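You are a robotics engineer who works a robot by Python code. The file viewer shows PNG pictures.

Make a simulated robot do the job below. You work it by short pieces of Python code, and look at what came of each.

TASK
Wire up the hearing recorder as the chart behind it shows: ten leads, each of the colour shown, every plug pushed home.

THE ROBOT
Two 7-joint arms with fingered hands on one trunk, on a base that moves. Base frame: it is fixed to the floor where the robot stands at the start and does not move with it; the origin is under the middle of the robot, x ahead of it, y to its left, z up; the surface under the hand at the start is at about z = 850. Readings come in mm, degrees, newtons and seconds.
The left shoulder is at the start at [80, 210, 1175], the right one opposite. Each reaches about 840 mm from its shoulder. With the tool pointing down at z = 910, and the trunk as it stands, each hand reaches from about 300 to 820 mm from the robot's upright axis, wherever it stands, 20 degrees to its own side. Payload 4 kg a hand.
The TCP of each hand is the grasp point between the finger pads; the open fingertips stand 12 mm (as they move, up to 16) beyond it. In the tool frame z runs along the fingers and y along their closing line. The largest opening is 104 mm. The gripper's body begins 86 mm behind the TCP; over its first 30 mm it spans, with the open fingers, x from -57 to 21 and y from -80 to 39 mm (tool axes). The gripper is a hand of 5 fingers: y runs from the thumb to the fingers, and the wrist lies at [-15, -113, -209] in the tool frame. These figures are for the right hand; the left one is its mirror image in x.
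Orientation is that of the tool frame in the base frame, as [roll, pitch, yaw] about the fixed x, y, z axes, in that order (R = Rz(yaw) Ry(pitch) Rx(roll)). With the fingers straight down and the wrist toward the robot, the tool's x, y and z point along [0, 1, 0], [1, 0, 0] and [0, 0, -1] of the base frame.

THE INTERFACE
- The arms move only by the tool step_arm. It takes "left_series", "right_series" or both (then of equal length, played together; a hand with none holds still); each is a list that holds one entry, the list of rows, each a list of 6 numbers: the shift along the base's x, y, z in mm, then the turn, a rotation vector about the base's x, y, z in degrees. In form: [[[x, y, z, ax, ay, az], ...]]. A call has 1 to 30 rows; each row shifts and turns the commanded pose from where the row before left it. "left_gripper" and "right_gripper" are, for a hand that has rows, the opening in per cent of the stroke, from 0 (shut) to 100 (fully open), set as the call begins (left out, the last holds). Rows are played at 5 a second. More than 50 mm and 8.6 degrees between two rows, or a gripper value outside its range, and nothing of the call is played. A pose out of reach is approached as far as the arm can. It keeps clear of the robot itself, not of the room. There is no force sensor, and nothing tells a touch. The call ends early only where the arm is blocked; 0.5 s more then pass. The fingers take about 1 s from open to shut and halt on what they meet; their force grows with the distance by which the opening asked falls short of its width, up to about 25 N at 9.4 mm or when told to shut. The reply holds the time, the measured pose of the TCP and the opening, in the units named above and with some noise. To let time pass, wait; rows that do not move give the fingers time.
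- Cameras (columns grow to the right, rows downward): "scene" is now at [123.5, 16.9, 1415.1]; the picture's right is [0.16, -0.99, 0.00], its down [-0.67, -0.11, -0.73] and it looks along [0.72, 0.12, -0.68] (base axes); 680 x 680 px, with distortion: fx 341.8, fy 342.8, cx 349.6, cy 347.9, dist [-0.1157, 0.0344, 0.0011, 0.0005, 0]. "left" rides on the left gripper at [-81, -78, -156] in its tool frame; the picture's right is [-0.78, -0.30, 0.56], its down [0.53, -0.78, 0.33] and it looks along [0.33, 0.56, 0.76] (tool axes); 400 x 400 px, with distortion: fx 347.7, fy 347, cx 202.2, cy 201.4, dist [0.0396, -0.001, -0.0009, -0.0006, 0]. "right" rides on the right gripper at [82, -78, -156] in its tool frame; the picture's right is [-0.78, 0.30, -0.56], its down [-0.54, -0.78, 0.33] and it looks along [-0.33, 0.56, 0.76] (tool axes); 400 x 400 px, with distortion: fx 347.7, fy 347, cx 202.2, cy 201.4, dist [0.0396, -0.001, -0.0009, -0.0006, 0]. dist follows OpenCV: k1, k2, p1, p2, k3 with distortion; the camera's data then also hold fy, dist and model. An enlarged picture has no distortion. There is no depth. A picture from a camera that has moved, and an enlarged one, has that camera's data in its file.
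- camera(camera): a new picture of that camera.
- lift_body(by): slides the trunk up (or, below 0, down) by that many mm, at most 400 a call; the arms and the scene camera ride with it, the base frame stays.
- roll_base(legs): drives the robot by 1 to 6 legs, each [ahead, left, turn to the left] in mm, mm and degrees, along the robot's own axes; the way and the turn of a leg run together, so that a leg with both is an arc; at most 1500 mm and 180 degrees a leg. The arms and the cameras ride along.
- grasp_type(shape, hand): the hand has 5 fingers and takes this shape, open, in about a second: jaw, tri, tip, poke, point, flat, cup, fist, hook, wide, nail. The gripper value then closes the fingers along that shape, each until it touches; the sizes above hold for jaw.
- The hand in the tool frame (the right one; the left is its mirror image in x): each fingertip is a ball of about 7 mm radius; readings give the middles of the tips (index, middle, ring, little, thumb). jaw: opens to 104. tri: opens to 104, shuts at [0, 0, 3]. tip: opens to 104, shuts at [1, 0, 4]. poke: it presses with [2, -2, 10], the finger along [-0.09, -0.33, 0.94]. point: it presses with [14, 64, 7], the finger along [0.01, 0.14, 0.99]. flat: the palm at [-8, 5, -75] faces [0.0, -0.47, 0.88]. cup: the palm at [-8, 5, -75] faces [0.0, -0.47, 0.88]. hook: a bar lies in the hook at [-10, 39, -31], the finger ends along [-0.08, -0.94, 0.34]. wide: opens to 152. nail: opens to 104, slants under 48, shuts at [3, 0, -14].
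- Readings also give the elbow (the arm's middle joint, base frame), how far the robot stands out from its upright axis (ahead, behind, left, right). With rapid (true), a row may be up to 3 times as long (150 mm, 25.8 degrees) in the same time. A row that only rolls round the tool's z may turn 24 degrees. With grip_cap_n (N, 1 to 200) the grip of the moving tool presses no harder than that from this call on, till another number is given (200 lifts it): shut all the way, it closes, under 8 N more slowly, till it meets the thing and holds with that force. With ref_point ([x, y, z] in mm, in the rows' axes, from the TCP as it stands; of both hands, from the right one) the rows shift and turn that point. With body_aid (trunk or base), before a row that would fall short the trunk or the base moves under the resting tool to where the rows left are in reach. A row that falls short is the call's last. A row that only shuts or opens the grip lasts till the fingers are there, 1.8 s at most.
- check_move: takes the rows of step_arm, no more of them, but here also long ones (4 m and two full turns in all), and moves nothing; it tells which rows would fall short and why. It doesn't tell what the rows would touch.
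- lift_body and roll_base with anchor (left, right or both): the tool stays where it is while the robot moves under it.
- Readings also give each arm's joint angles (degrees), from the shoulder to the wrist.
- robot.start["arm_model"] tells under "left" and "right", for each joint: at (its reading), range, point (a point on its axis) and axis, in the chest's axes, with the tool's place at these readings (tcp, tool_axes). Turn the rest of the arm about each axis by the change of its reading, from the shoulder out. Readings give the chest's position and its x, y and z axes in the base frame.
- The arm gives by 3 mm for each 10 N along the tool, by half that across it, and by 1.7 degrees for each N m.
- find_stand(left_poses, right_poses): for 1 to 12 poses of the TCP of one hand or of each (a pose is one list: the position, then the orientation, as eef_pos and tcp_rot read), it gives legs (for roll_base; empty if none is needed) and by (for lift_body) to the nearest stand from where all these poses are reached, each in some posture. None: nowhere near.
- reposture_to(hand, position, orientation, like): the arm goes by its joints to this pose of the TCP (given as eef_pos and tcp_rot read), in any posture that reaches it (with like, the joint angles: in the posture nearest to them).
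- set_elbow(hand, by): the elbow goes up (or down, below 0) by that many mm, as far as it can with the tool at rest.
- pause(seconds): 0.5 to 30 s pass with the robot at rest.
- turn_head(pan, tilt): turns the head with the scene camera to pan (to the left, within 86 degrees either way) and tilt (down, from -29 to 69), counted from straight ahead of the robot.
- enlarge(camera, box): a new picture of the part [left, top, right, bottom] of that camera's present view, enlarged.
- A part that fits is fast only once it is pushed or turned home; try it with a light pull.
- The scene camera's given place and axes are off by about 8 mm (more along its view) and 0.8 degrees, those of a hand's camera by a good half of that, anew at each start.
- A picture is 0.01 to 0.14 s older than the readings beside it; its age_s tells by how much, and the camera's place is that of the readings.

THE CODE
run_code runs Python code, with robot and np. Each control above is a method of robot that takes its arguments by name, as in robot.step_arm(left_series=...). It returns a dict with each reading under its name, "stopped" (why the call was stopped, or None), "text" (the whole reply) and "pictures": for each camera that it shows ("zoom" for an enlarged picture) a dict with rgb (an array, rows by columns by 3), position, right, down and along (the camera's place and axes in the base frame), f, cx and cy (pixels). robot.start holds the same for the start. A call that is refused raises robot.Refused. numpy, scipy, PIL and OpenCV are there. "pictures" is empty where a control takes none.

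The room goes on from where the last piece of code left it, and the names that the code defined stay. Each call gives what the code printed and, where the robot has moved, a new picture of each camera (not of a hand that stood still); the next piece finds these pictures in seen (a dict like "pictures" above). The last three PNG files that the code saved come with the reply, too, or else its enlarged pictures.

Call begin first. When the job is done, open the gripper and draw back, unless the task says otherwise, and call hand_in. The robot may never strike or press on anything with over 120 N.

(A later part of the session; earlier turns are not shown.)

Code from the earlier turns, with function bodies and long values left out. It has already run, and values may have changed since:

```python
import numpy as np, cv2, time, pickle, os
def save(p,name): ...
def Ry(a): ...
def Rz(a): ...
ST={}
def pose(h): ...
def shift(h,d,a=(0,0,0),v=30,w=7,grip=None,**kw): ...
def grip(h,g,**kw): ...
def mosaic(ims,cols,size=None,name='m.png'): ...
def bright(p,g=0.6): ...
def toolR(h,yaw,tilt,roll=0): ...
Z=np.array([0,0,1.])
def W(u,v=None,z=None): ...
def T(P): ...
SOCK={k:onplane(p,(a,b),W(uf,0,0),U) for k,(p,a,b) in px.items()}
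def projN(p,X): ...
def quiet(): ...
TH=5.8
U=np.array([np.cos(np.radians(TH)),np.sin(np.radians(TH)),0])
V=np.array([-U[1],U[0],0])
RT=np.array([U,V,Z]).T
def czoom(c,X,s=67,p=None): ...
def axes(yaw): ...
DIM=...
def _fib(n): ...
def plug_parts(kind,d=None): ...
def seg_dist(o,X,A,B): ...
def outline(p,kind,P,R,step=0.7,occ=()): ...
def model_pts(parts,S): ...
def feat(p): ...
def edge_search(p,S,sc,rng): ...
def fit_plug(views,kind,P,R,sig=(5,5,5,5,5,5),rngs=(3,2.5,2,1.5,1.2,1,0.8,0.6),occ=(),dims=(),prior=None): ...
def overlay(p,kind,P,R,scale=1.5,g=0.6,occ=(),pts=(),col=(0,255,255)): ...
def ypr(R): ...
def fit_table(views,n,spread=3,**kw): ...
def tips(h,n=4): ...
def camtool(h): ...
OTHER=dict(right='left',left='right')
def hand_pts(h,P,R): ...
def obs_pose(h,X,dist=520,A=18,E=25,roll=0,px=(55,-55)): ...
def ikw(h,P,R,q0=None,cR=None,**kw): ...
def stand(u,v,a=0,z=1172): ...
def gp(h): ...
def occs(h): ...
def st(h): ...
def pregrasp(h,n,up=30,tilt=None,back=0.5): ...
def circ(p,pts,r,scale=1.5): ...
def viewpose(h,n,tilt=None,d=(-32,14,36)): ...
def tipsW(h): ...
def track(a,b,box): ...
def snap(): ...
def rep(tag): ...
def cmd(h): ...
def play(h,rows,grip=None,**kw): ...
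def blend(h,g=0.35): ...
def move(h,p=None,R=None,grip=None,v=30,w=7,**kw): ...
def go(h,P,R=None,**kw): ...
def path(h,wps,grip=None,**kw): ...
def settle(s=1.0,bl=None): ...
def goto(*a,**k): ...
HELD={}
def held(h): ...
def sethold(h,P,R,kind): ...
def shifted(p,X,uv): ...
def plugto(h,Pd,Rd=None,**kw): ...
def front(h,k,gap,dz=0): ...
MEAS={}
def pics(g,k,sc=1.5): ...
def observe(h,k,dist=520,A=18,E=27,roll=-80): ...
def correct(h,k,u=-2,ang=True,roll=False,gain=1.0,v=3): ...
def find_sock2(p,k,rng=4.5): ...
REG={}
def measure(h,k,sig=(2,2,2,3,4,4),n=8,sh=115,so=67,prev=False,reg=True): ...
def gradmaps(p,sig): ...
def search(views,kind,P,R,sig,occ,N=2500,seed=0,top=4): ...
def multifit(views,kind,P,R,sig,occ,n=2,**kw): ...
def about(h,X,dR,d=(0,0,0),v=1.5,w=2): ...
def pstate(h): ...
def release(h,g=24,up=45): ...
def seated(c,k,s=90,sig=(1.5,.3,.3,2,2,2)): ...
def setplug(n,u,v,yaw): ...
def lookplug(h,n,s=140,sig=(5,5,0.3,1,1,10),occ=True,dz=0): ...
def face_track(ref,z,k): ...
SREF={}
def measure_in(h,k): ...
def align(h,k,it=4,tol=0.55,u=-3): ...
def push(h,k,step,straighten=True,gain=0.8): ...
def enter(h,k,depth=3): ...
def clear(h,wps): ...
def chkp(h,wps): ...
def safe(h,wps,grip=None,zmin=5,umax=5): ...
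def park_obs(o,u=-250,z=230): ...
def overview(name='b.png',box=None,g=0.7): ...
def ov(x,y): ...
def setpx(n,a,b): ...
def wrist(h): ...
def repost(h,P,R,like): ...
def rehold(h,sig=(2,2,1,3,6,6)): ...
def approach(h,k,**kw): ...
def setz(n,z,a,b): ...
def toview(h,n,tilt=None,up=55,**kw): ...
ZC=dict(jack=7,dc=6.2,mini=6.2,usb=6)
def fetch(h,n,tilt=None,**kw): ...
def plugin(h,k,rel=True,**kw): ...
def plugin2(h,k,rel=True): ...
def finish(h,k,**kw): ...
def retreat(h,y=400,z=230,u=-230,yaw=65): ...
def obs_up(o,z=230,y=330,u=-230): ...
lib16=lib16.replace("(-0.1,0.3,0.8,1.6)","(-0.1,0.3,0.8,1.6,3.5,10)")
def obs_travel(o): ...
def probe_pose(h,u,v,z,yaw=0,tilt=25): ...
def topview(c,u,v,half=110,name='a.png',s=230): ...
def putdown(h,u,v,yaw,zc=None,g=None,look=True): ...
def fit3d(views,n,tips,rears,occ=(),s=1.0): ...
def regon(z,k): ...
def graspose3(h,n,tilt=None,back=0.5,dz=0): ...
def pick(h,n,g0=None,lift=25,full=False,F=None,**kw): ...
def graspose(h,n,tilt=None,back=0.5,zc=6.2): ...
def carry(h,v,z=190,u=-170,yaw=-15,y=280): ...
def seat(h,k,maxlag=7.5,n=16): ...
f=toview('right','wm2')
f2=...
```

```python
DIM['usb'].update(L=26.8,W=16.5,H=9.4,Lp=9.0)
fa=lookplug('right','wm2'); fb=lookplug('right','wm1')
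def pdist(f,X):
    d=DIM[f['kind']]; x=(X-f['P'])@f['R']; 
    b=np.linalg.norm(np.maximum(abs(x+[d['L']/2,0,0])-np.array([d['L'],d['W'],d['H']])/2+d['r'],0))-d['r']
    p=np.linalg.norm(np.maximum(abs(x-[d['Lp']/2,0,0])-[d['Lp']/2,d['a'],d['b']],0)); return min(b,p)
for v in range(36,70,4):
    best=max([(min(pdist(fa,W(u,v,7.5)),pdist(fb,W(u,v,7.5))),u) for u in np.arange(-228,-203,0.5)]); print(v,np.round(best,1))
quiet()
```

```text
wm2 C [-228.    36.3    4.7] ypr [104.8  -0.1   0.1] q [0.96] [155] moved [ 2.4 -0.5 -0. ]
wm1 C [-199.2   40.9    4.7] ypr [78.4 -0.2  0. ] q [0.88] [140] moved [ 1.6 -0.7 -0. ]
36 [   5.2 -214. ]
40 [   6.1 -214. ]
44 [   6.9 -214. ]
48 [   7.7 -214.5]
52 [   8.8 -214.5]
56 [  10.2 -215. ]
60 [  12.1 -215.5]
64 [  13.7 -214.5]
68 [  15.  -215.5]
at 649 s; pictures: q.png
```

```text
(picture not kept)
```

```python
R=toolR('right',TH+98,22); it=np.array([0.2,21.5,4.1]); X=W(-215,55,7.6); P=X-R@it
safe('right',[(P+Z*30,R,15,5),(P+Z*8,R,6,4),(P,R,2.5,4),(P-U*10-V*4,R,3,4),(P-U*38-V*16,R,4,4),(P-U*35-V*16+Z*30,R,8,4)],grip=28)
setplug('wm2',-258,32,115)
f=toview('right','wm2',sig=(8,8,.3,1,1,14)); save(f['im'],'a.png')
```

```text
right tcp [-254.6   -5.6   44.9] w 27.3 q [ 73.  60. -80.  81. 106. -67. -14.] elb [-612. -213.  161.]
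wm2 C [-257.5   20.3    4.7] ypr [131.   -0.2   0.1] q [0.82] [139] moved [  0.5 -11.7  -0. ]
at 659 s; pictures: scene, right, a.png
```

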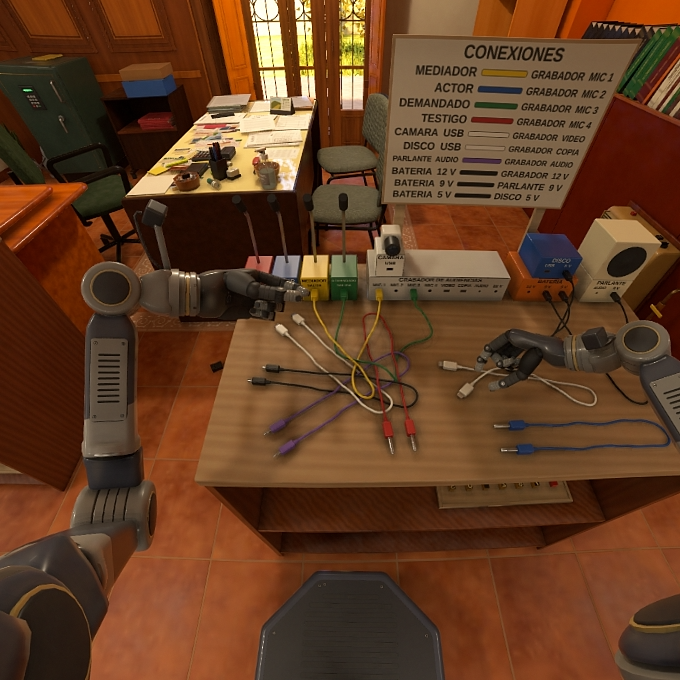

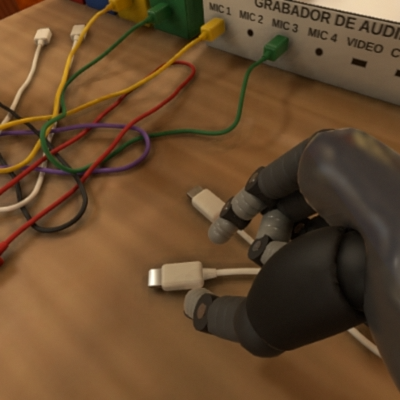

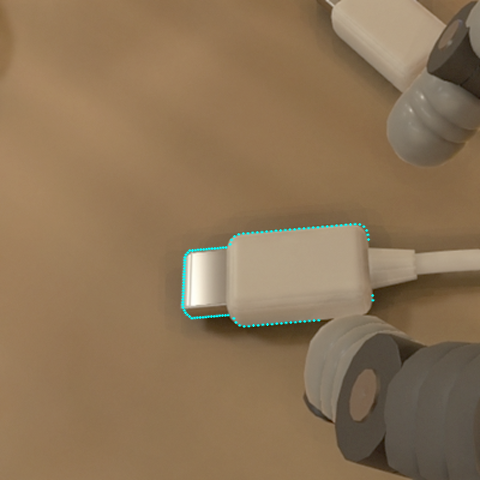

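```python
ZC['usb']=5.5
ok=fetch('right','wm2')
```

```text
right tcp [-245.4  -15.9   44.7] w 27.3 q [ 60.  64. -74.  63. 113. -82. -30.] elb [-555. -205.  178.]
wm2 C [-256.9   21.4    4.7] ypr [131.1  -0.2   0. ] q [0.77] [155] moved [ 0.6  1.1 -0. ]
picked: z lag 0.3 w 10.9 ypr [129.1  -0.5   0.2] q [0.74] tips in plug [[-12.1, -14.5, 1.9], [-12.1, 12.6, 2.0]] tool [0.6, 10.6, 4.3] [0.7, -16.4, 2.9]
at 668 s; pictures: scene, right, a.png
```

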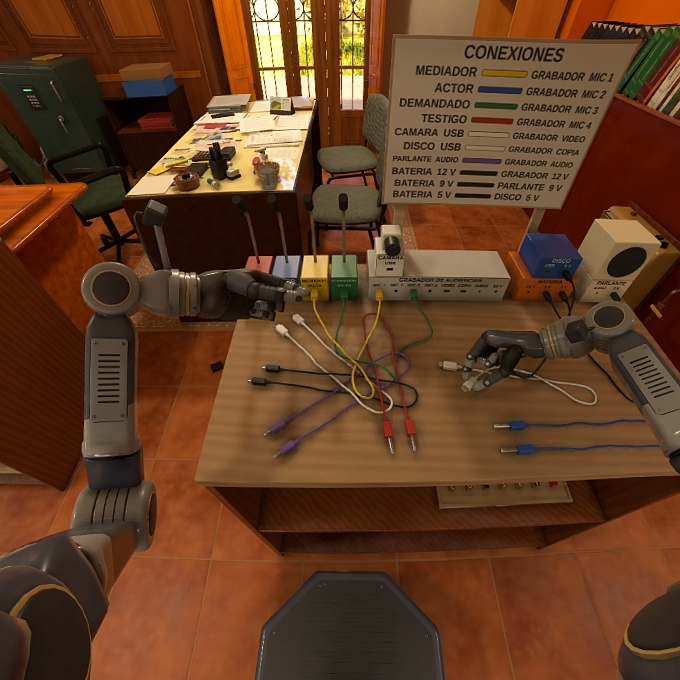

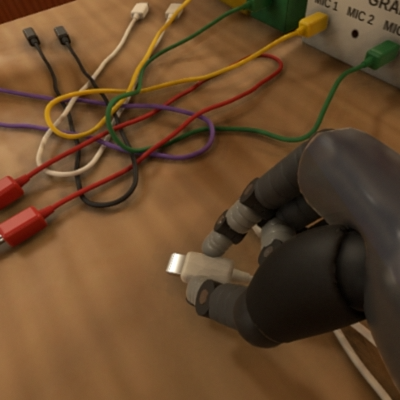

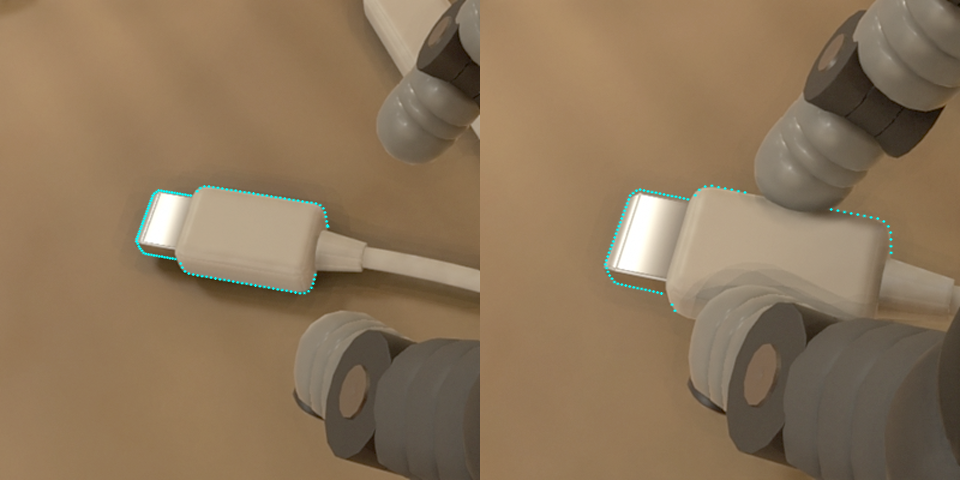

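```python
P,R=cmd('right')
safe('right',[(W(-215,10,75),toolR('right',TH+90,40),15,5),(W(-130,-15,90),toolR('right',TH+20,40),15,5)]); st('right'); g=rehold('right')
if approach('right','COP'):
    ok=align('right','COP',tol=0.2); mosaic(pics(MEAS['right'],'COP',1.4),2,name='a.png')
```

```text
right tcp [-128.7  -15.6   89.6] w 10.4 q [ 46.  57. -75.  98.   9. -85. 119.] elb [-511. -158.  145.]
rehold q [0.91] turned [ 0.7 -2.3 -0.5] shift [ 2.1 -0.9  0.7] w 10.4
rehold q [0.93] turned [ 0.2 -1.6 -0. ] shift [0.4 1.7 0.1] w 10.7
right tcp [-35.2 -28.6  34.4] w 10.7 q [ 18.  63. -68.  55.   3. -85. 135.] elb [-424.  -70.  177.]
tip [-9.35 -2.36 -1.98] ypr [ 3.3 -0.4 -3.5] q [0.93 0.71] [102, 91] | r 0.98 [-1.4  1.9] l 0.98 [-2.4 -1.6] 
tip [-3.02 -0.36  0.75] ypr [-1.1  0.1 -0.5] q [0.88 0.62] [99, 85] | r 0.84 [-1.5  1.3] l 0.92 [-2.1 -1.7] 
tip [-3.04 -0.35  0.81] ypr [-1.1  0.  -0.6] q [0.89 0.61] [99, 84] | r 0.84 [-1.5  1.3] l 0.92 [-2.2 -1.7] 
tip [-2.93  0.53  0.01] ypr [-1.2  0.  -0.6] q [0.83 0.68] [100, 81] | r 0.83 [-1.   1.8] l 0.93 [-2.4 -1.6]
at 685 s; pictures: scene, right, left, a.png
```

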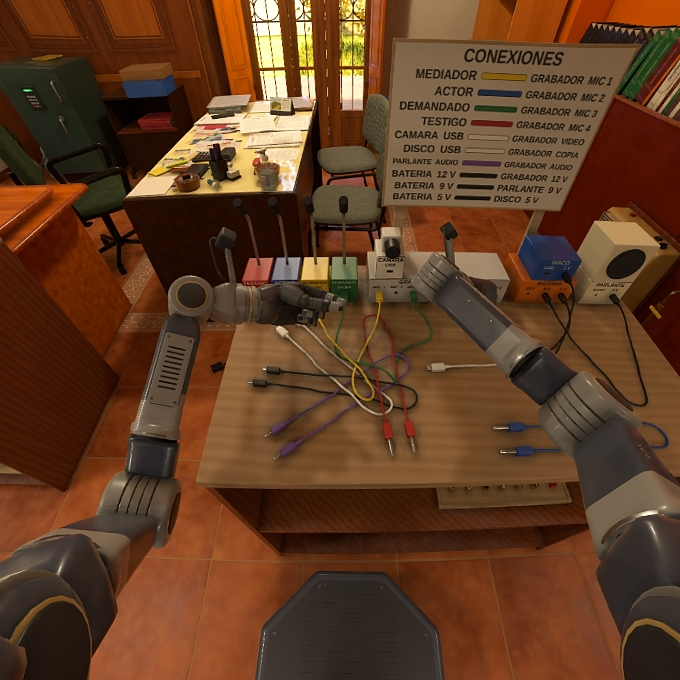

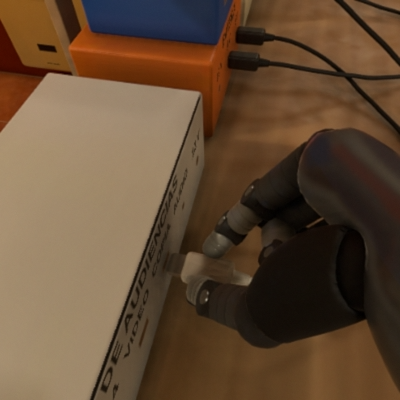

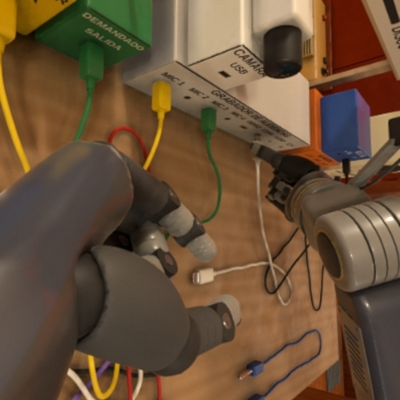

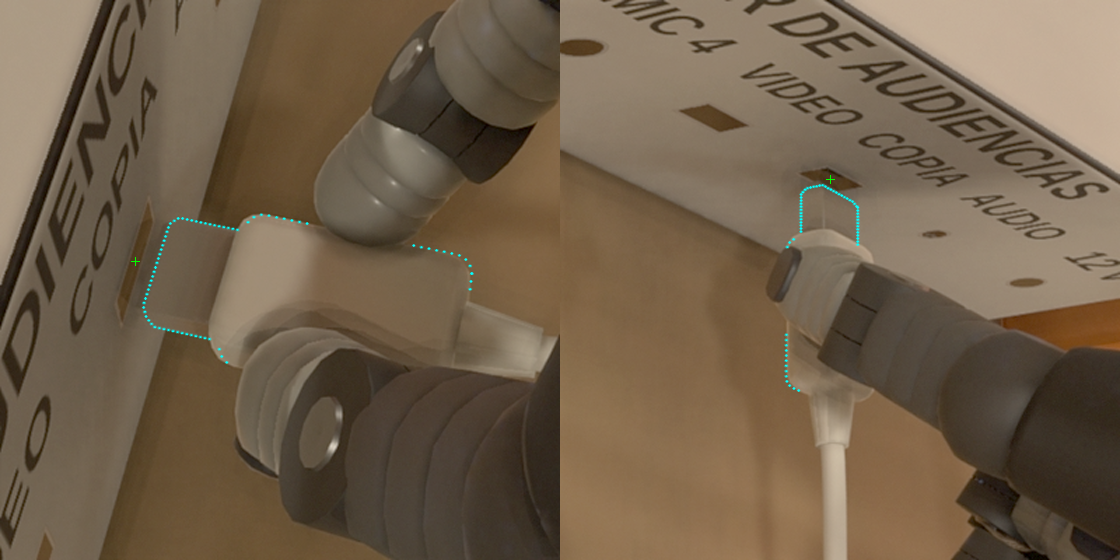

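```python
g=enter('right','COP'); a=pics(g,'COP',1.0)
ok=g['ok'] and g['gap']<8.2 and seat('right','COP'); mosaic(a+pics(MEAS['right'],'COP',1.0),4,name='a.png')
```

```text
gap 10.70 off [0.3 2.2] ypr [ 1.6  3.2 -1. ] q [0.43 0.46] trk 0.96 lag [ 0.  -0.5  1.1] thx 2.0
at 687 s; pictures: scene, right, a.png
```

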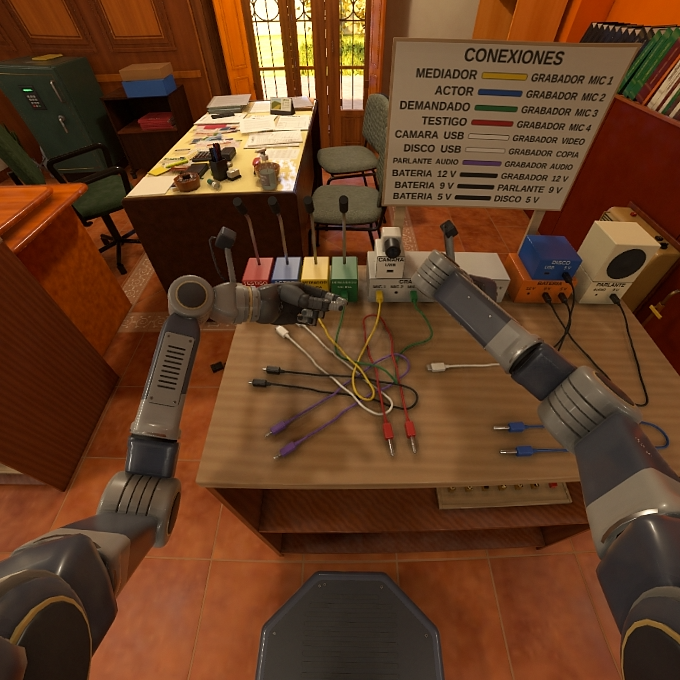

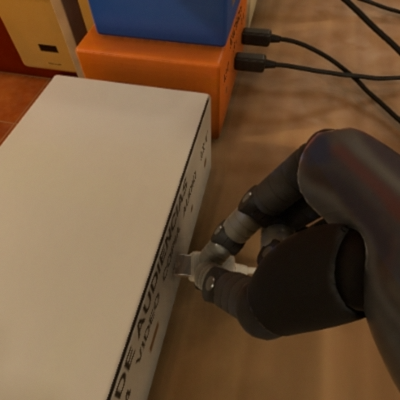

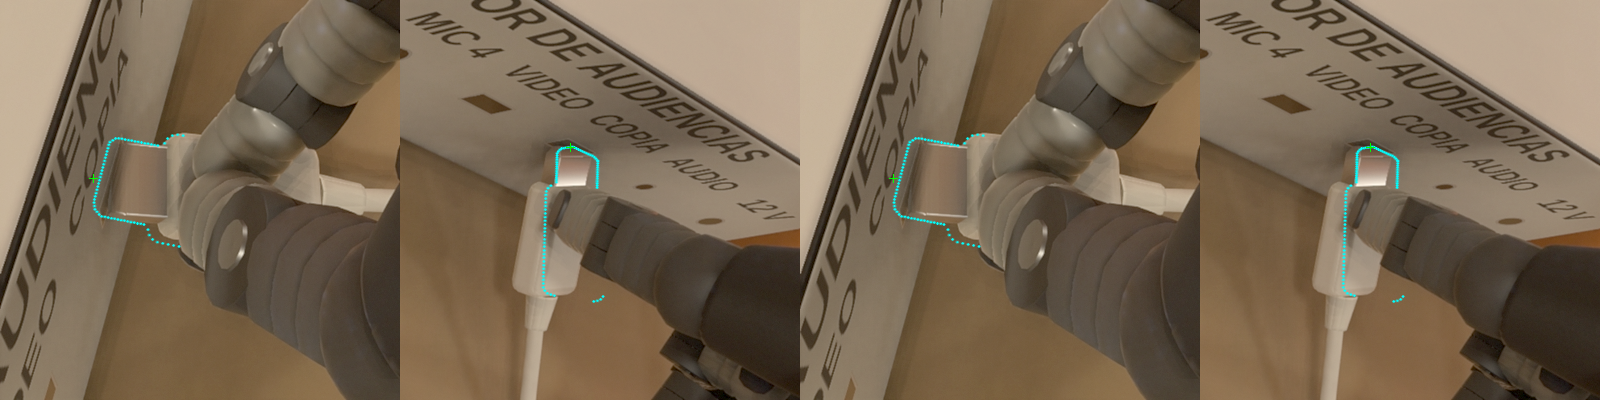

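```python
shift('right',Z*4,v=2); grip('right',28); settle(0.8); HELD.pop('right',None); pstate('right')
zh=czoom('right',SOCK['COP']-16*U,125); zs=czoom('left',SOCK['COP']-14*U+5*Z,67); zs,s=face_track(SREF['COP'],zs,'COP'); print(s)
mosaic([bright(zh),bright(zs)],2,600,name='a.png')
```

```text
lag [-0.9  0.6  0.6] drot [-0.2  0.1 -0.1] idx [0.0, 20.5, 3.8] th [-0.3, -23.0, 3.7] w 30.9
0.9315301179885864
at 690 s; pictures: scene, right, a.png
```

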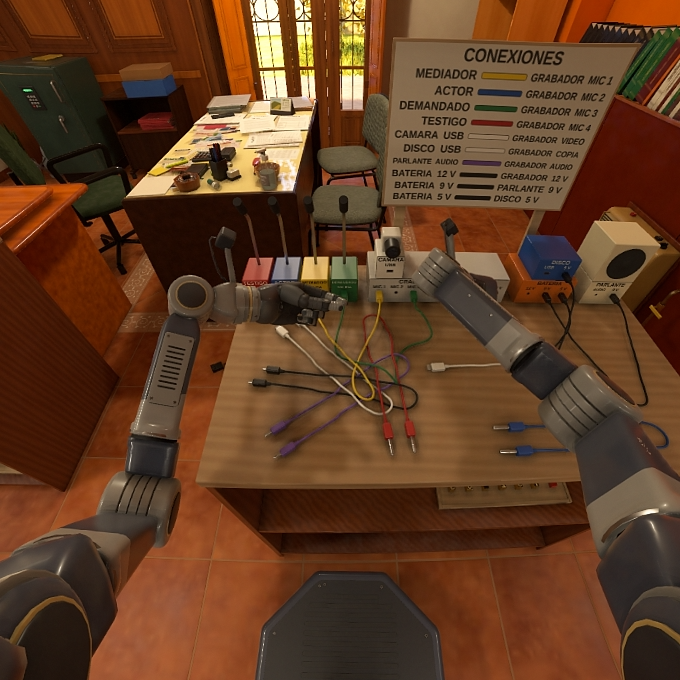

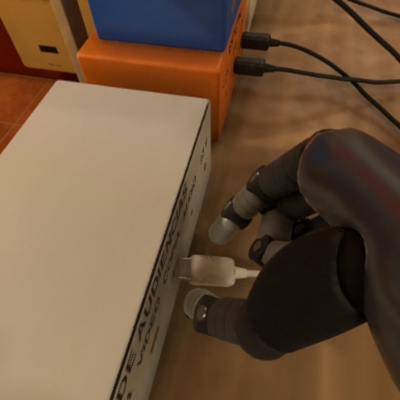

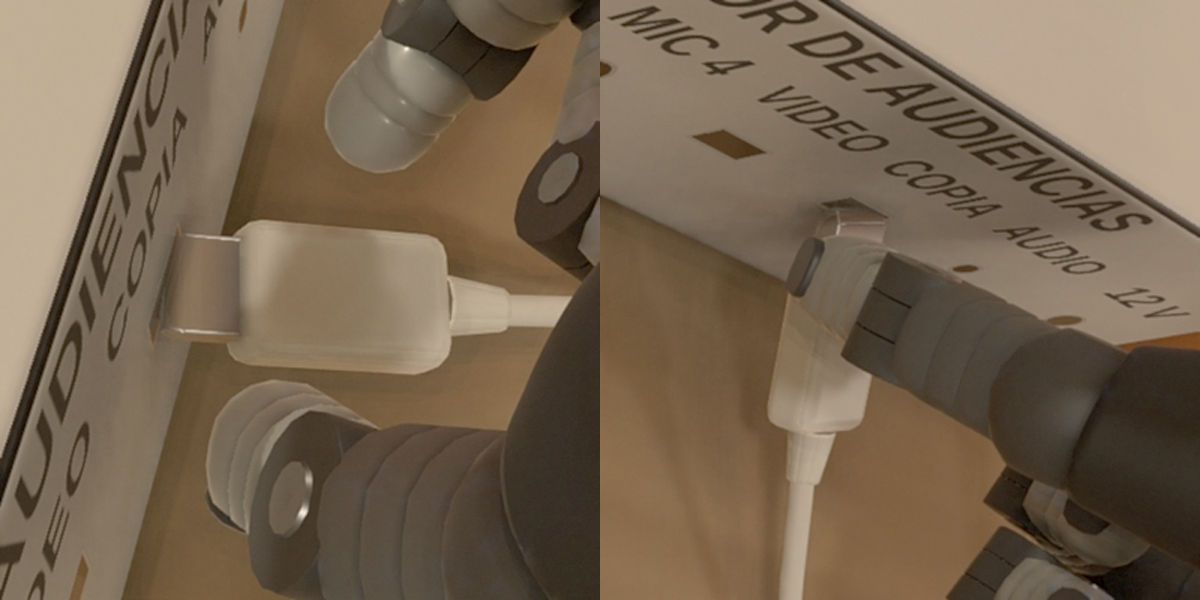

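```python
R0=RT@Rz(5)@Ry(-13); P0=SOCK['COP']+1.0*U-R0[:,0]*9
z2=dict(zh); z2['position']=zh['position']+REG['right']; oc=[(a+REG['right'],b+REG['right'],r) for a,b,r in occs('right')]
g=multifit([z2,zs],'usb',P0,R0,(2,2,2,4,6,6),oc); print(T(g['P']+g['R'][:,0]*9)-T(SOCK['COP']),ypr(g['R']),g['q'])
A=multifit([zh],'usb',g['P']-REG['right'],g['R'],(1.5,1.5,.7,2,2,2),occs('right')); print((A['P']-g['P'])@RT,ypr(A['R']),A['q'])
mosaic([overlay(z2,'usb',g['P'],g['R'],occ=oc),overlay(zs,'usb',g['P'],g['R'],occ=oc)],2,name='a.png')
print(((tipsW('right')[[0,4]]-A['P'])@A['R']).round(1))
```

```text
[ 0.31 -0.8   0.02] [14.22 15.32 -1.58] [0.92 0.33]
[ 0.7   1.7  -0.86] [14.44 15.46 -1.52] [0.94]
[[-15.7 -16.   13.9]
 [ -2.7  25.4  11.2]]
at 690 s; pictures: a.png
```

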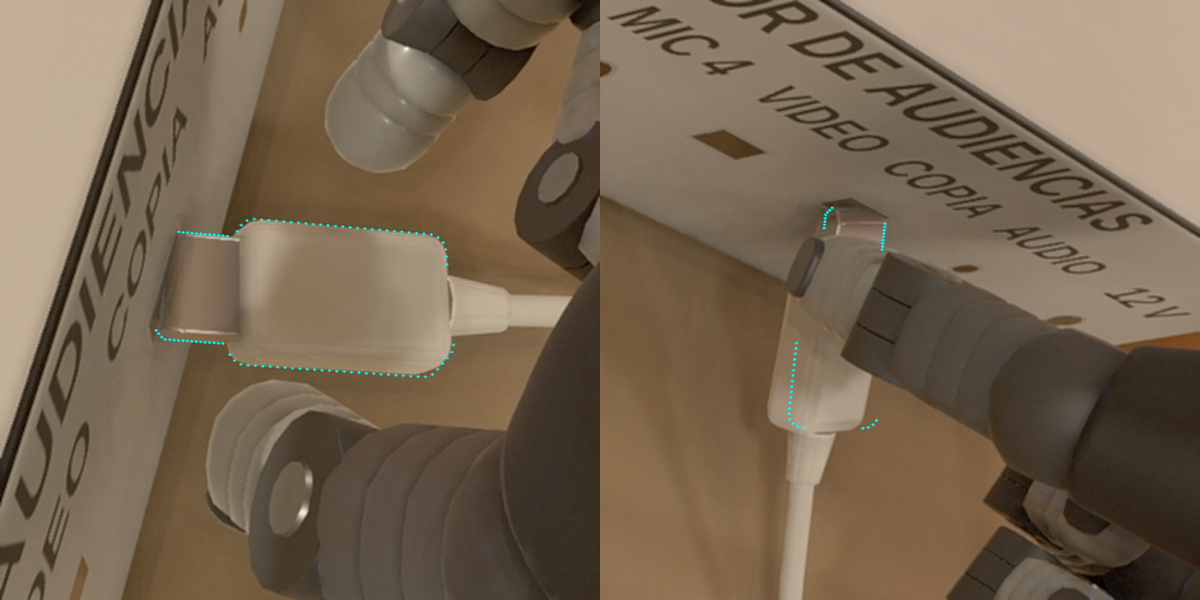

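```python
f=fit3d([z2,zs],'wm2',[(170,285),(255,215)],[(450,305),(213,428)],occ=oc,s=400/600)
print(T(f['P']+f['R'][:,0]*9)-T(SOCK['COP']))
mosaic([overlay(z2,'usb',f['P'],f['R'],occ=oc),overlay(zs,'usb',f['P'],f['R'],occ=oc)],2,name='a.png')
```

```text
[ -0.89 -24.63  29.75] [-33.26 -34.84  16.31] [0.14, 0.14] [0.88, 0.88] 36.507513914849326
wm2 C [-20.3 -31.2  20.7] ypr [ 17.6  22.3 -11.9] [0.85 0.92]
[-0.54 -1.24 -0.83]
at 690 s; pictures: a.png
```

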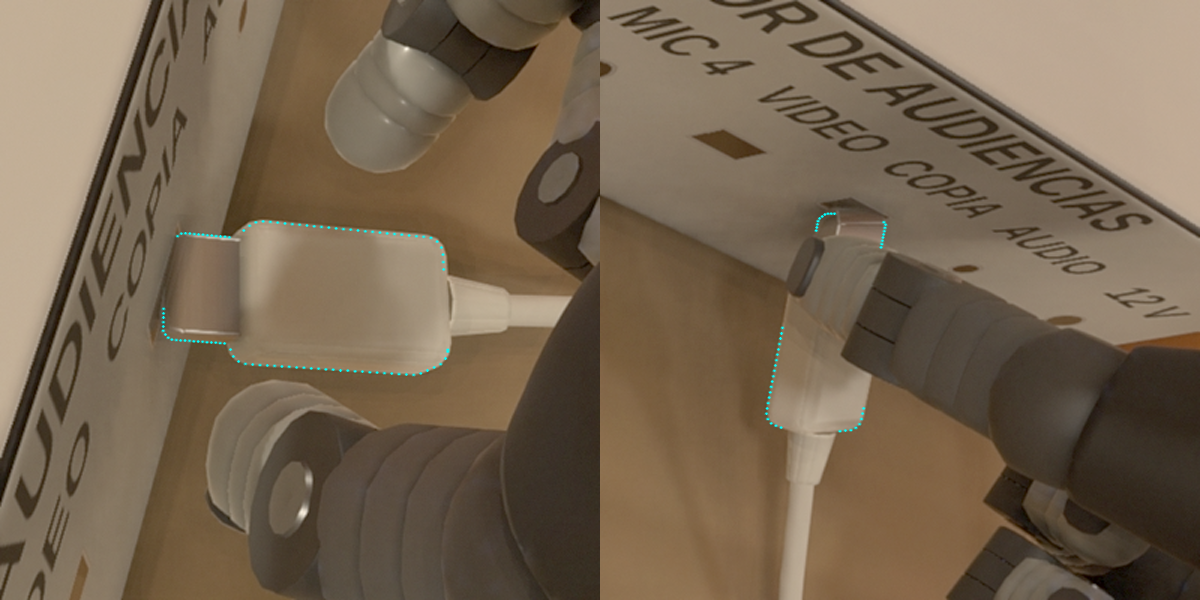

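```python
f['dp']=-REG['right']
P,R=graspose3('right','wm2',tilt=28,back=1.5); up=f['R'][:,2]; print(clear('right',[(P+up*15,R),(P,R)]),T(P+np.array([[0,21,4],[0,-23,2.5]])@R.T))
safe('right',[(P+up*15,R,4,3),(P,R,2.5,4)],grip=28,zmin=-8,umax=20); settle(0.7)
zh=czoom('right',f['C']+f['dp']+f['R'][:,0]*4,125); zs=czoom('left',f['C'],67); zs,s=face_track(SREF['COP'],zs,'COP')
A=multifit([zh],'usb',f['P']+f['dp'],f['R'],(2,2,1.5,3,3,3),occs('right')); print((A['P']-f['P']-f['dp'])@RT,ypr(A['R']),A['q'],((tipsW('right')[[0,4]]-A['P'])@A['R']).round(1))
mosaic([overlay(zh,'usb',A['P'],A['R'],1.3),overlay(zs,'usb',f['P'],f['R'],1.3)],2,name='a.png')
```

```text
(12, -6) [[-16.15 -50.37  23.57]
 [-26.45  -8.5   14.72]]
[-0.09  1.64  0.79] [ 17.49  21.69 -12.23] [0.93] [[-17.  -22.1   0.9]
 [-17.3  21.4  -0.2]]
at 694 s; pictures: scene, right, a.png
```

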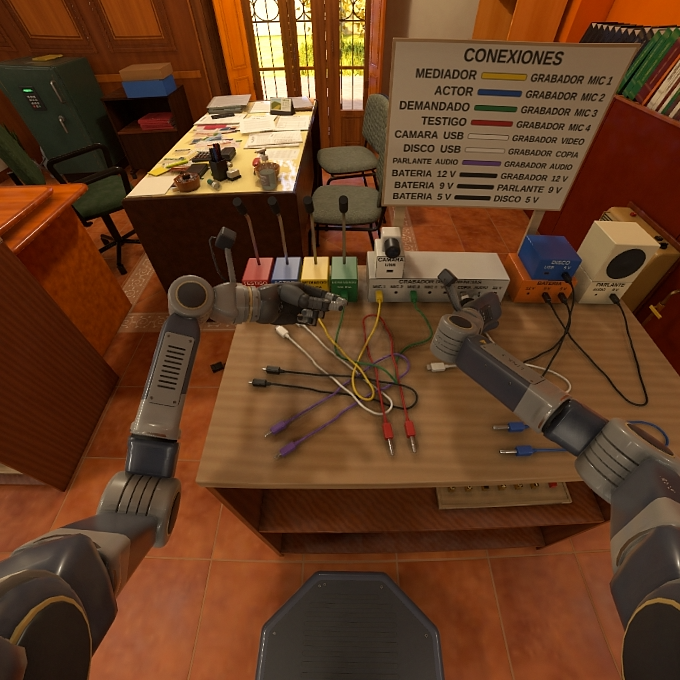

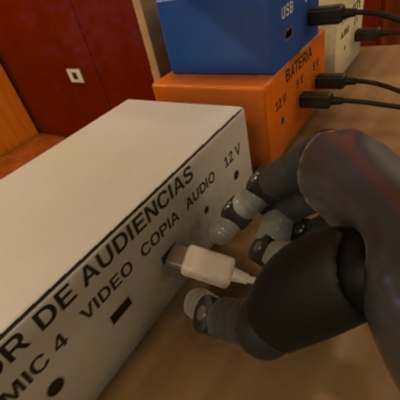

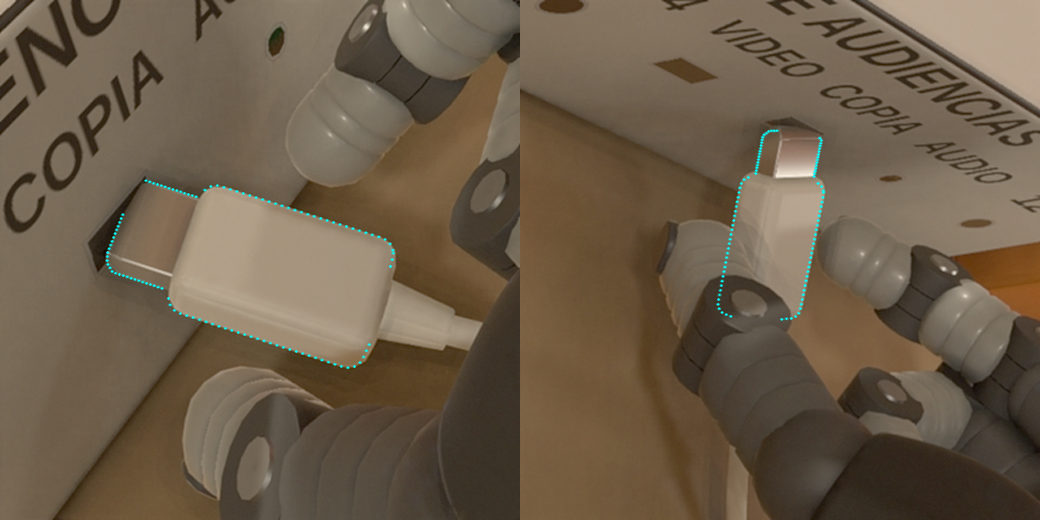

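```python
shift('right',A['R']@[2,0,-0.8],v=2); settle(0.5); grip('right',0,grip_cap_n=15); settle(0.8); pstate('right')
sethold('right',A['P'],A['R'],'usb'); HELD['right']['name']='wm2'
shift('right',-12*U+6*Z,v=4); settle(0.6); g=rehold('right'); print(((tipsW('right')[[0,4]]-g['P'])@g['R']).round(1))
P,R=plugto('right',front('right','COP',10)); safe('right',[(P,R,5,4)],umax=25); settle(0.8,'right'); st('right')
ok=align('right','COP',tol=0.2,u=-3.5); mosaic(pics(MEAS['right'],'COP',1.4),2,name='a.png')
```

```text
lag [ 0.4 -0.2  1.7] drot [ 0.3 -0.2  0. ] idx [0.8, 11.5, 3.9] th [-0.6, -13.5, 2.9] w 12.7
rehold q [0.93] turned [0.1 1.2 1.5] shift [-1.2 -0.8 -0.2] w 12.7
[[-11.1 -12.9  -0.5]
 [-12.1  12.1  -1. ]]
right tcp [-34.  -26.   33.2] w 12.7 q [ 15.  66. -66.  49.   9. -87. 130.] elb [-415.  -55.  192.]
tip [-9.46 -1.52  0.98] ypr [-0.7 -0.6  0.4] q [0.94 0.8 ] [110, 84] | r 0.90 [-1.3  2.3] l 0.98 [-2.3 -1.5] 
tip [-3.02 -2.01  0.17] ypr [-1.9  1.2 -0.1] q [0.91 0.52] [100, 79] | r 0.66 [0.5 2.3] l 0.96 [-2.2 -1.5] 
tip [-3.82  5.3   1.14] ypr [ 8.5 -0.1 -0.7] q [0.91 0.75] [103, 84] | r 0.63 [-1.3  1.3] l 0.95 [-2.3 -1.5] 
tip [-3.91 -7.77 -0.24] ypr [-18.2   2.8   1.4] q [0.9  0.61] [100, 64] | r 0.54 [-4.3 -4.4] NOREG l 0.88 [-2.  -1.5] BAD
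at 708 s; pictures: scene, right, a.png
```

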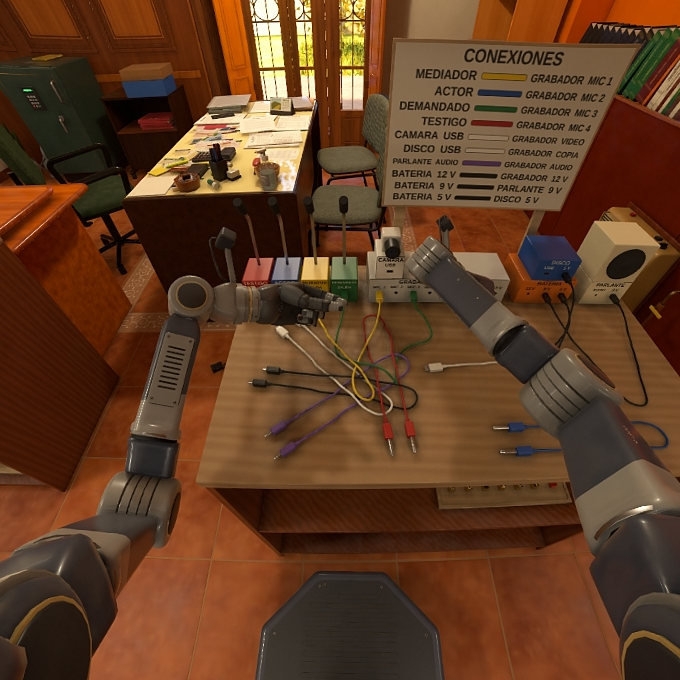

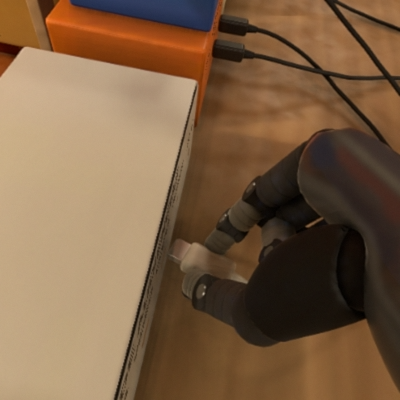

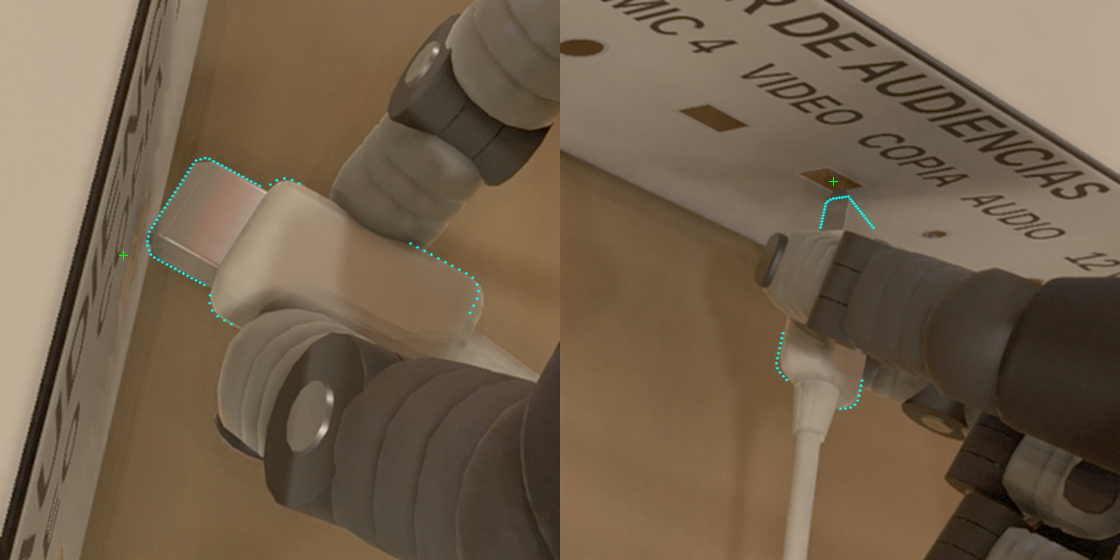

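```python
about('right',SOCK['COP']-20*U,Rz(8),(-9,2,0),v=3); settle(0.6)
def inyaw(h):
    Ph,Rh=held(h); kind=HELD[h]['kind']; n=HELD[h].get('name'); z=czoom(h,Ph-6*Rh[:,0],120+35*(kind=='jack')); g=multifit([z],kind,Ph,Rh,(2,3,1,2,2,9),occs(h))
    if g['q'][0]>0.55: sethold(h,g['P'],g['R'],kind); HELD[h]['name']=n
    x=pose(h)[1].T@g['R'][:,0]; t=ST[h+'_fingertips']; return 'inyaw %.1f q %.2f idx %s th %s w %s'%(np.degrees(np.arcsin(x[1])),g['q'][0],t[0],t[4],ST[h+'_gripper_width'])
for F in (15,9):
    grip('right',0,grip_cap_n=F); settle(0.8); print(F,inyaw('right'))
    for d in (4,-8,4):
        shift('right',d*V,v=3); settle(0.7); print('  ',d,inyaw('right'))
quiet()
```

```text
15 inyaw -5.2 q 0.91 idx [3.9, 11.9, 3.2] th [3.4, -14.0, 3.0] w 13.3
   4 inyaw 0.2 q 0.88 idx [3.9, 11.9, 3.2] th [4.4, -13.9, 3.4] w 13.4
   -8 inyaw 0.4 q 0.89 idx [3.9, 11.9, 3.2] th [4.1, -15.0, 2.6] w 13.4
   4 inyaw 0.2 q 0.92 idx [3.9, 11.9, 3.2] th [4.1, -15.0, 2.6] w 13.4
9 inyaw 4.6 q 0.87 idx [0.7, 12.5, 3.4] th [3.2, -14.9, 2.9] w 14.5
   4 inyaw -0.4 q 0.90 idx [0.7, 12.5, 3.4] th [0.8, -15.5, 2.8] w 15.1
   -8 inyaw -0.2 q 0.85 idx [0.7, 12.5, 3.4] th [0.8, -15.5, 2.8] w 15.1
   4 inyaw -0.4 q 0.90 idx [0.7, 12.5, 3.4] th [0.8, -15.5, 2.8] w 15.1
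at 722 s; pictures: scene, right, q.png
```

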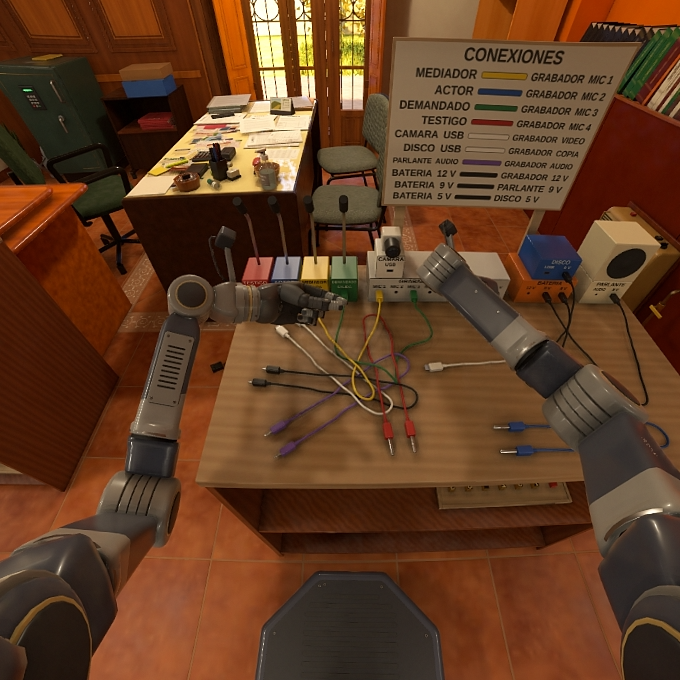

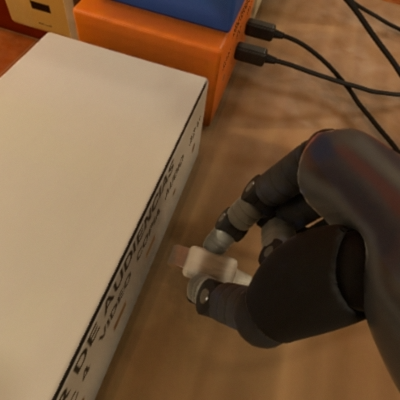

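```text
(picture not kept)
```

```python
lib16=lib16.replace("def find_sock2(p,k,rng=4.5)","def find_sock2(p,k,rng=3.8)"); open('lib16.py','w').write(lib16); _R=dict(REG); exec(lib16); REG.update(_R)
P,R=plugto('right',front('right','COP',9)); go('right',P,R,v=4,w=3); settle(0.8)
ok=align('right','COP',tol=0.3,u=-5,it=5); a=pics(MEAS['right'],'COP',1.0); print(ok)
if ok:
    g=enter('right','COP',2.0); a+=pics(g,'COP',1.0)
mosaic(a,len(a),name='a.png')
```

```text
tip [-10.08  -1.94   0.47] ypr [-1.  -1.8  0.4] q [0.93 0.82] [111, 76] | r 0.91 [-0.9  1.8] l 0.98 [-2.3 -1.5] 
tip [-5.46  2.37  0.77] ypr [ 2.5 -0.4 -0.6] q [0.92 0.68] [112, 79] | r 0.62 [0.  0.8] l 0.96 [-2.5 -1.6] 
tip [-4.26 -2.93 -1.47] ypr [-2.1 -1.3  0.6] q [0.94 0.38] [105, 78] | r 0.58 [-0.4  0.4] NOREG l 0.95 [-2.5 -1.6] BAD
False
at 727 s; pictures: scene, right, a.png
```

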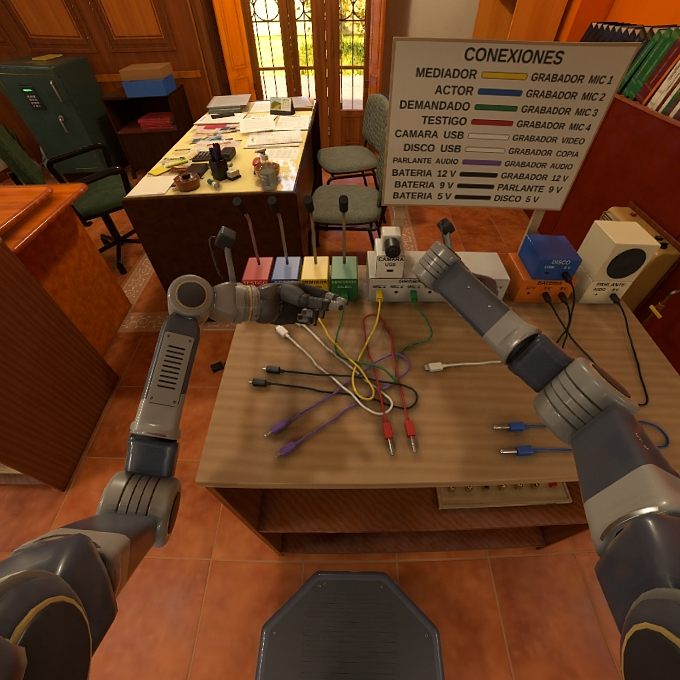

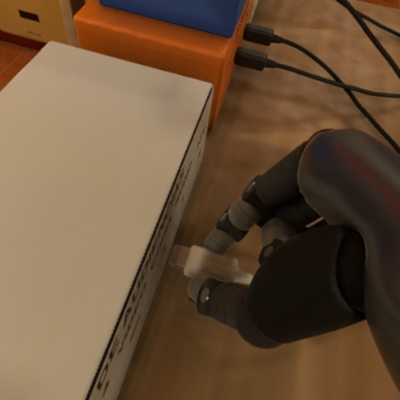

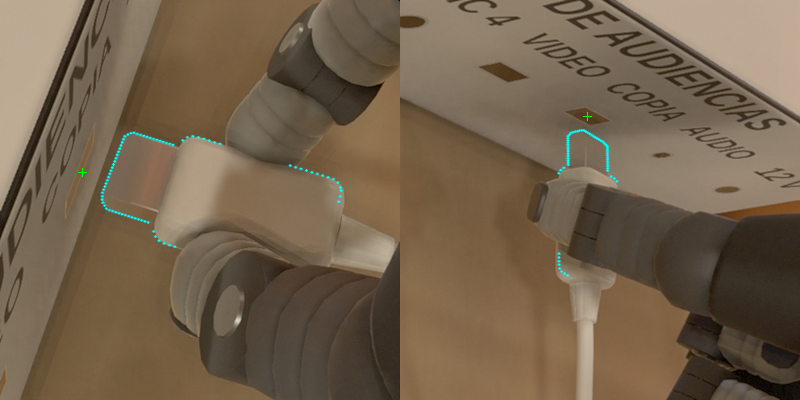

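```python
lib29 = r'''
def measure(h,k,sig=(2,2,2,3,4,4),sh=125,so=67):
    o=OTHER[h]; kind=HELD[h]['kind']; d=DIM[kind]; Ph,Rh=held(h)
    mid=0.5*(SOCK[k]+U*3+Ph-Rh[:,0]*d['L']); ok=True
    if kind=='jack': sh+=25
    zs=czoom(o,mid+Z*4,so); f=find_sock2(zs,k); info=['side %.2f'%f['score']]
    if f['score']>0.75: zs=shifted(zs,SOCK[k],f['uv'])
    elif k in SREF:
        zs,s=face_track(SREF[k],zs,k); info.append('trk %.2f'%s); ok=s>0.75
    else: ok=False
    raw=czoom(h,mid+U*3+Z*3,sh); f=find_sock2(raw,k); info.append('hold %.2f %s'%(f['score'],f['off'].round(1)))
    if f['score']>0.8: zh=shifted(raw,SOCK[k],f['uv'])
    else:
        zh,s=face_track(zs,raw,k); sc=raw['f']/((SOCK[k]-raw['position'])@raw['along']); info.append('trk %.2f %s'%(s,((projN(zh,SOCK[k])-projN(raw,SOCK[k]))/sc).round(1))); ok=ok and s>0.6
    dp=zh['position']-raw['position']; REG[h]=dp; vs=[zh,zs]; oc=[(A+dp,B+dp,r) for A,B,r in occs(h)]
    g=multifit(vs,kind,Ph+dp,Rh,sig,oc)
    tip=g['P']+g['R'][:,0]*d['Lp']; g['tip']=(tip-SOCK[k])@RT; g['cmd']=cmd(h); g['views']=vs; g['oc']=oc; MEAS[h]=g
    good=g['q'][0]>0.6 and g['q'][1]>0.42; g['ok']=ok and good; p,r=pose(h)
    if good: HELD[h].update(P=r.T@(g['P']-dp-p),R=r.T@g['R'])
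    print('tip',g['tip'].round(2),'ypr',ypr(g['R']).round(1),'q',g['q'],'|',' '.join(info),'' if g['ok'] else 'BAD')
    return g
def align(h,k,it=5,tol=0.55,u=-3.5):
    for i in range(it):
        g=measure(h,k,sig=(2.5,2.5,2.5,3,4,4))
        if not g['ok']: return False
        SREF[k]=g['views'][1]; y,p,r=ypr(g['R']); usb=g['kind']=='usb'
        big=max(abs(y)/1.2,abs(p),abs(r)*usb)>(1.8 if i==0 else 2.6)
        if not big and np.hypot(*g['tip'][1:])<tol+0.6 and g['tip'][0]>u-2: return True
        correct(h,k,u,ang=big,roll=usb,gain=1.0 if i==0 else 0.75); settle(0.9)
    return False
'''
open('lib29.py','w').write(lib29); exec(lib29)
ok=align('right','COP',tol=0.3,u=-4); a=pics(MEAS['right'],'COP',1.0); print(ok)
if ok:
    g=enter('right','COP',2.0); a+=pics(g,'COP',1.0)
mosaic(a,len(a),name='a.png')
```

```text
tip [-4.94 -1.83 -1.02] ypr [-1.4  0.3 -1.2] q [0.93 0.66] | side 0.95 hold 0.56 [-0.4  0.5] trk 0.91 [-0.4 -0.2] 
tip [-3.82 -0.68 -0.08] ypr [-0.8  1.  -1.5] q [0.76 0.64] | side 0.97 hold 0.68 [-1.   1.4] trk 0.91 [-1.2  0.5] 
True
 gap 8.34 off [ 0.2 -0. ] ypr [ 0.4  1.7 -1.2] q [0.95 0.7 ] trk 0.97 lag [-1.2  0.   0.4] thx 0.2
at 731 s; pictures: scene, right, a.png
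```

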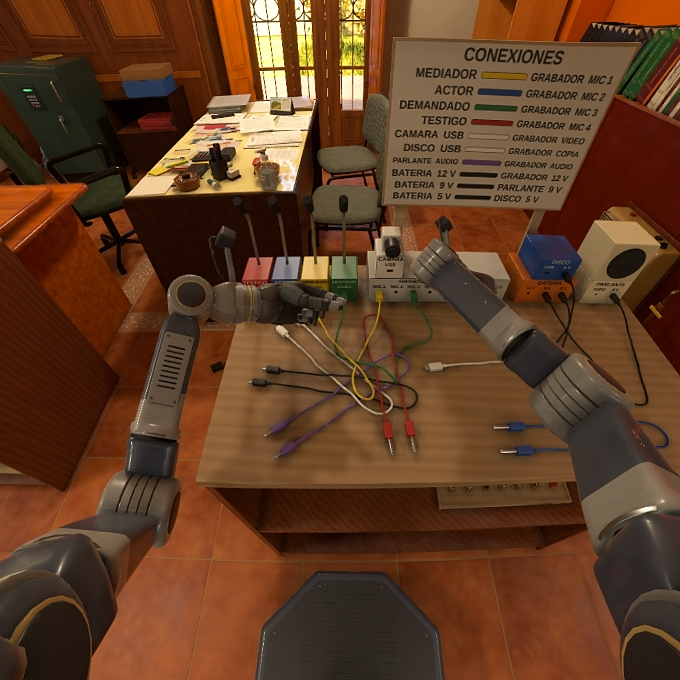

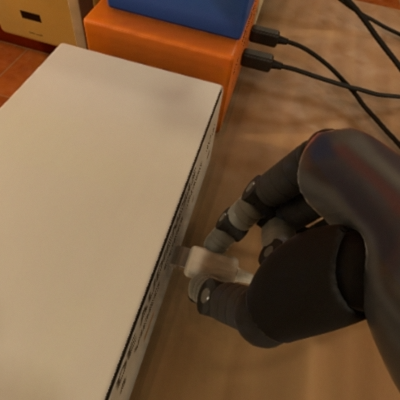

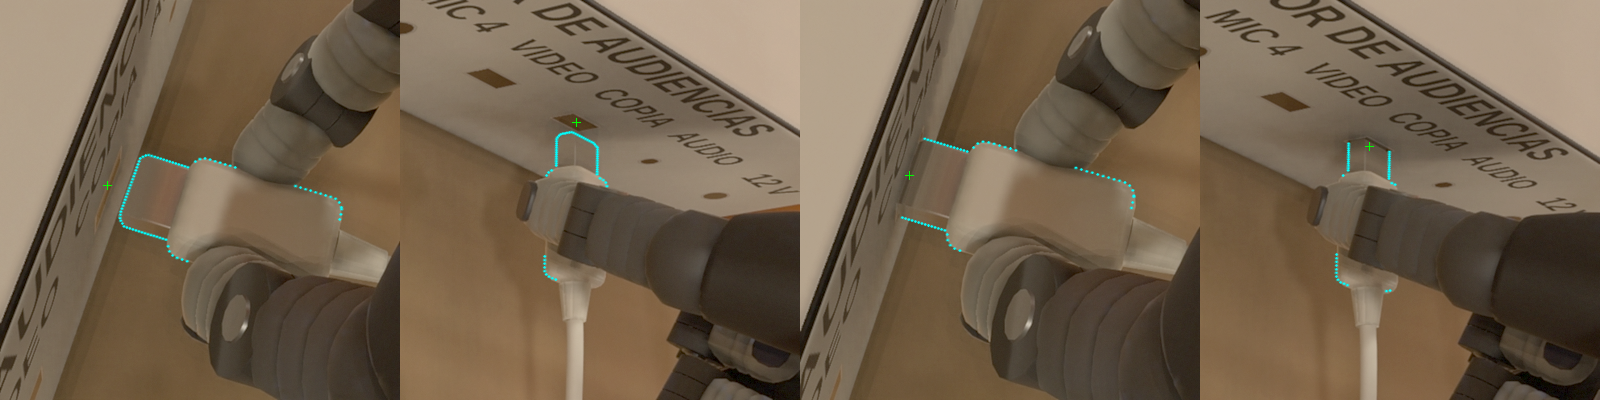

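```python
g=push('right','COP',1.8,gain=0.5); a=pics(g,'COP',1.0)
grip('right',0,grip_cap_n=15); settle(0.6); g=push('right','COP',1.8,gain=0.5)
ok=g['ok'] and g['gap']<7.5 and seat('right','COP'); mosaic(a+pics(MEAS['right'],'COP',1.0),4,name='a.png')
```

```text
gap 6.52 off [-0.1 -0.3] ypr [2.5 0.3 0.2] q [0.94 0.92] trk 0.98 lag [-0.1 -0.6  1.4] thx 0.0 
 gap 7.09 off [ 0.1 -0.2] ypr [ 0.4  0.1 -0.3] q [0.9  0.84] trk 0.97 lag [-1.  -0.5  1. ] thx 0.3 
 gap 4.48 off [-0.1 -0.2] ypr [-0.7 -0.8  0.8] q [0.89 0.73] trk 0.97 lag [-3.  -1.3  2. ] thx -0.1 
 gap 0.80 off [-0.1  0. ] ypr [-0.4 -0.7  0.4] q [0.92 0.89] trk 0.94 lag [-2.4 -0.4  2. ] thx -0.1 
 gap 0.65 off [-0.1 -0.2] ypr [-0.  -0.6  0.3] q [0.85 0.75] trk 0.95 lag [-4.2 -1.   2.2] thx -0.1 
 gap 0.66 off [-0.1 -0.3] ypr [ 0.1 -0.7 -0. ] q [0.82 0.82] trk 0.92 lag [-5.4 -1.   2.3] thx -0.1 
home
at 741 s; pictures: scene, right, a.png
```

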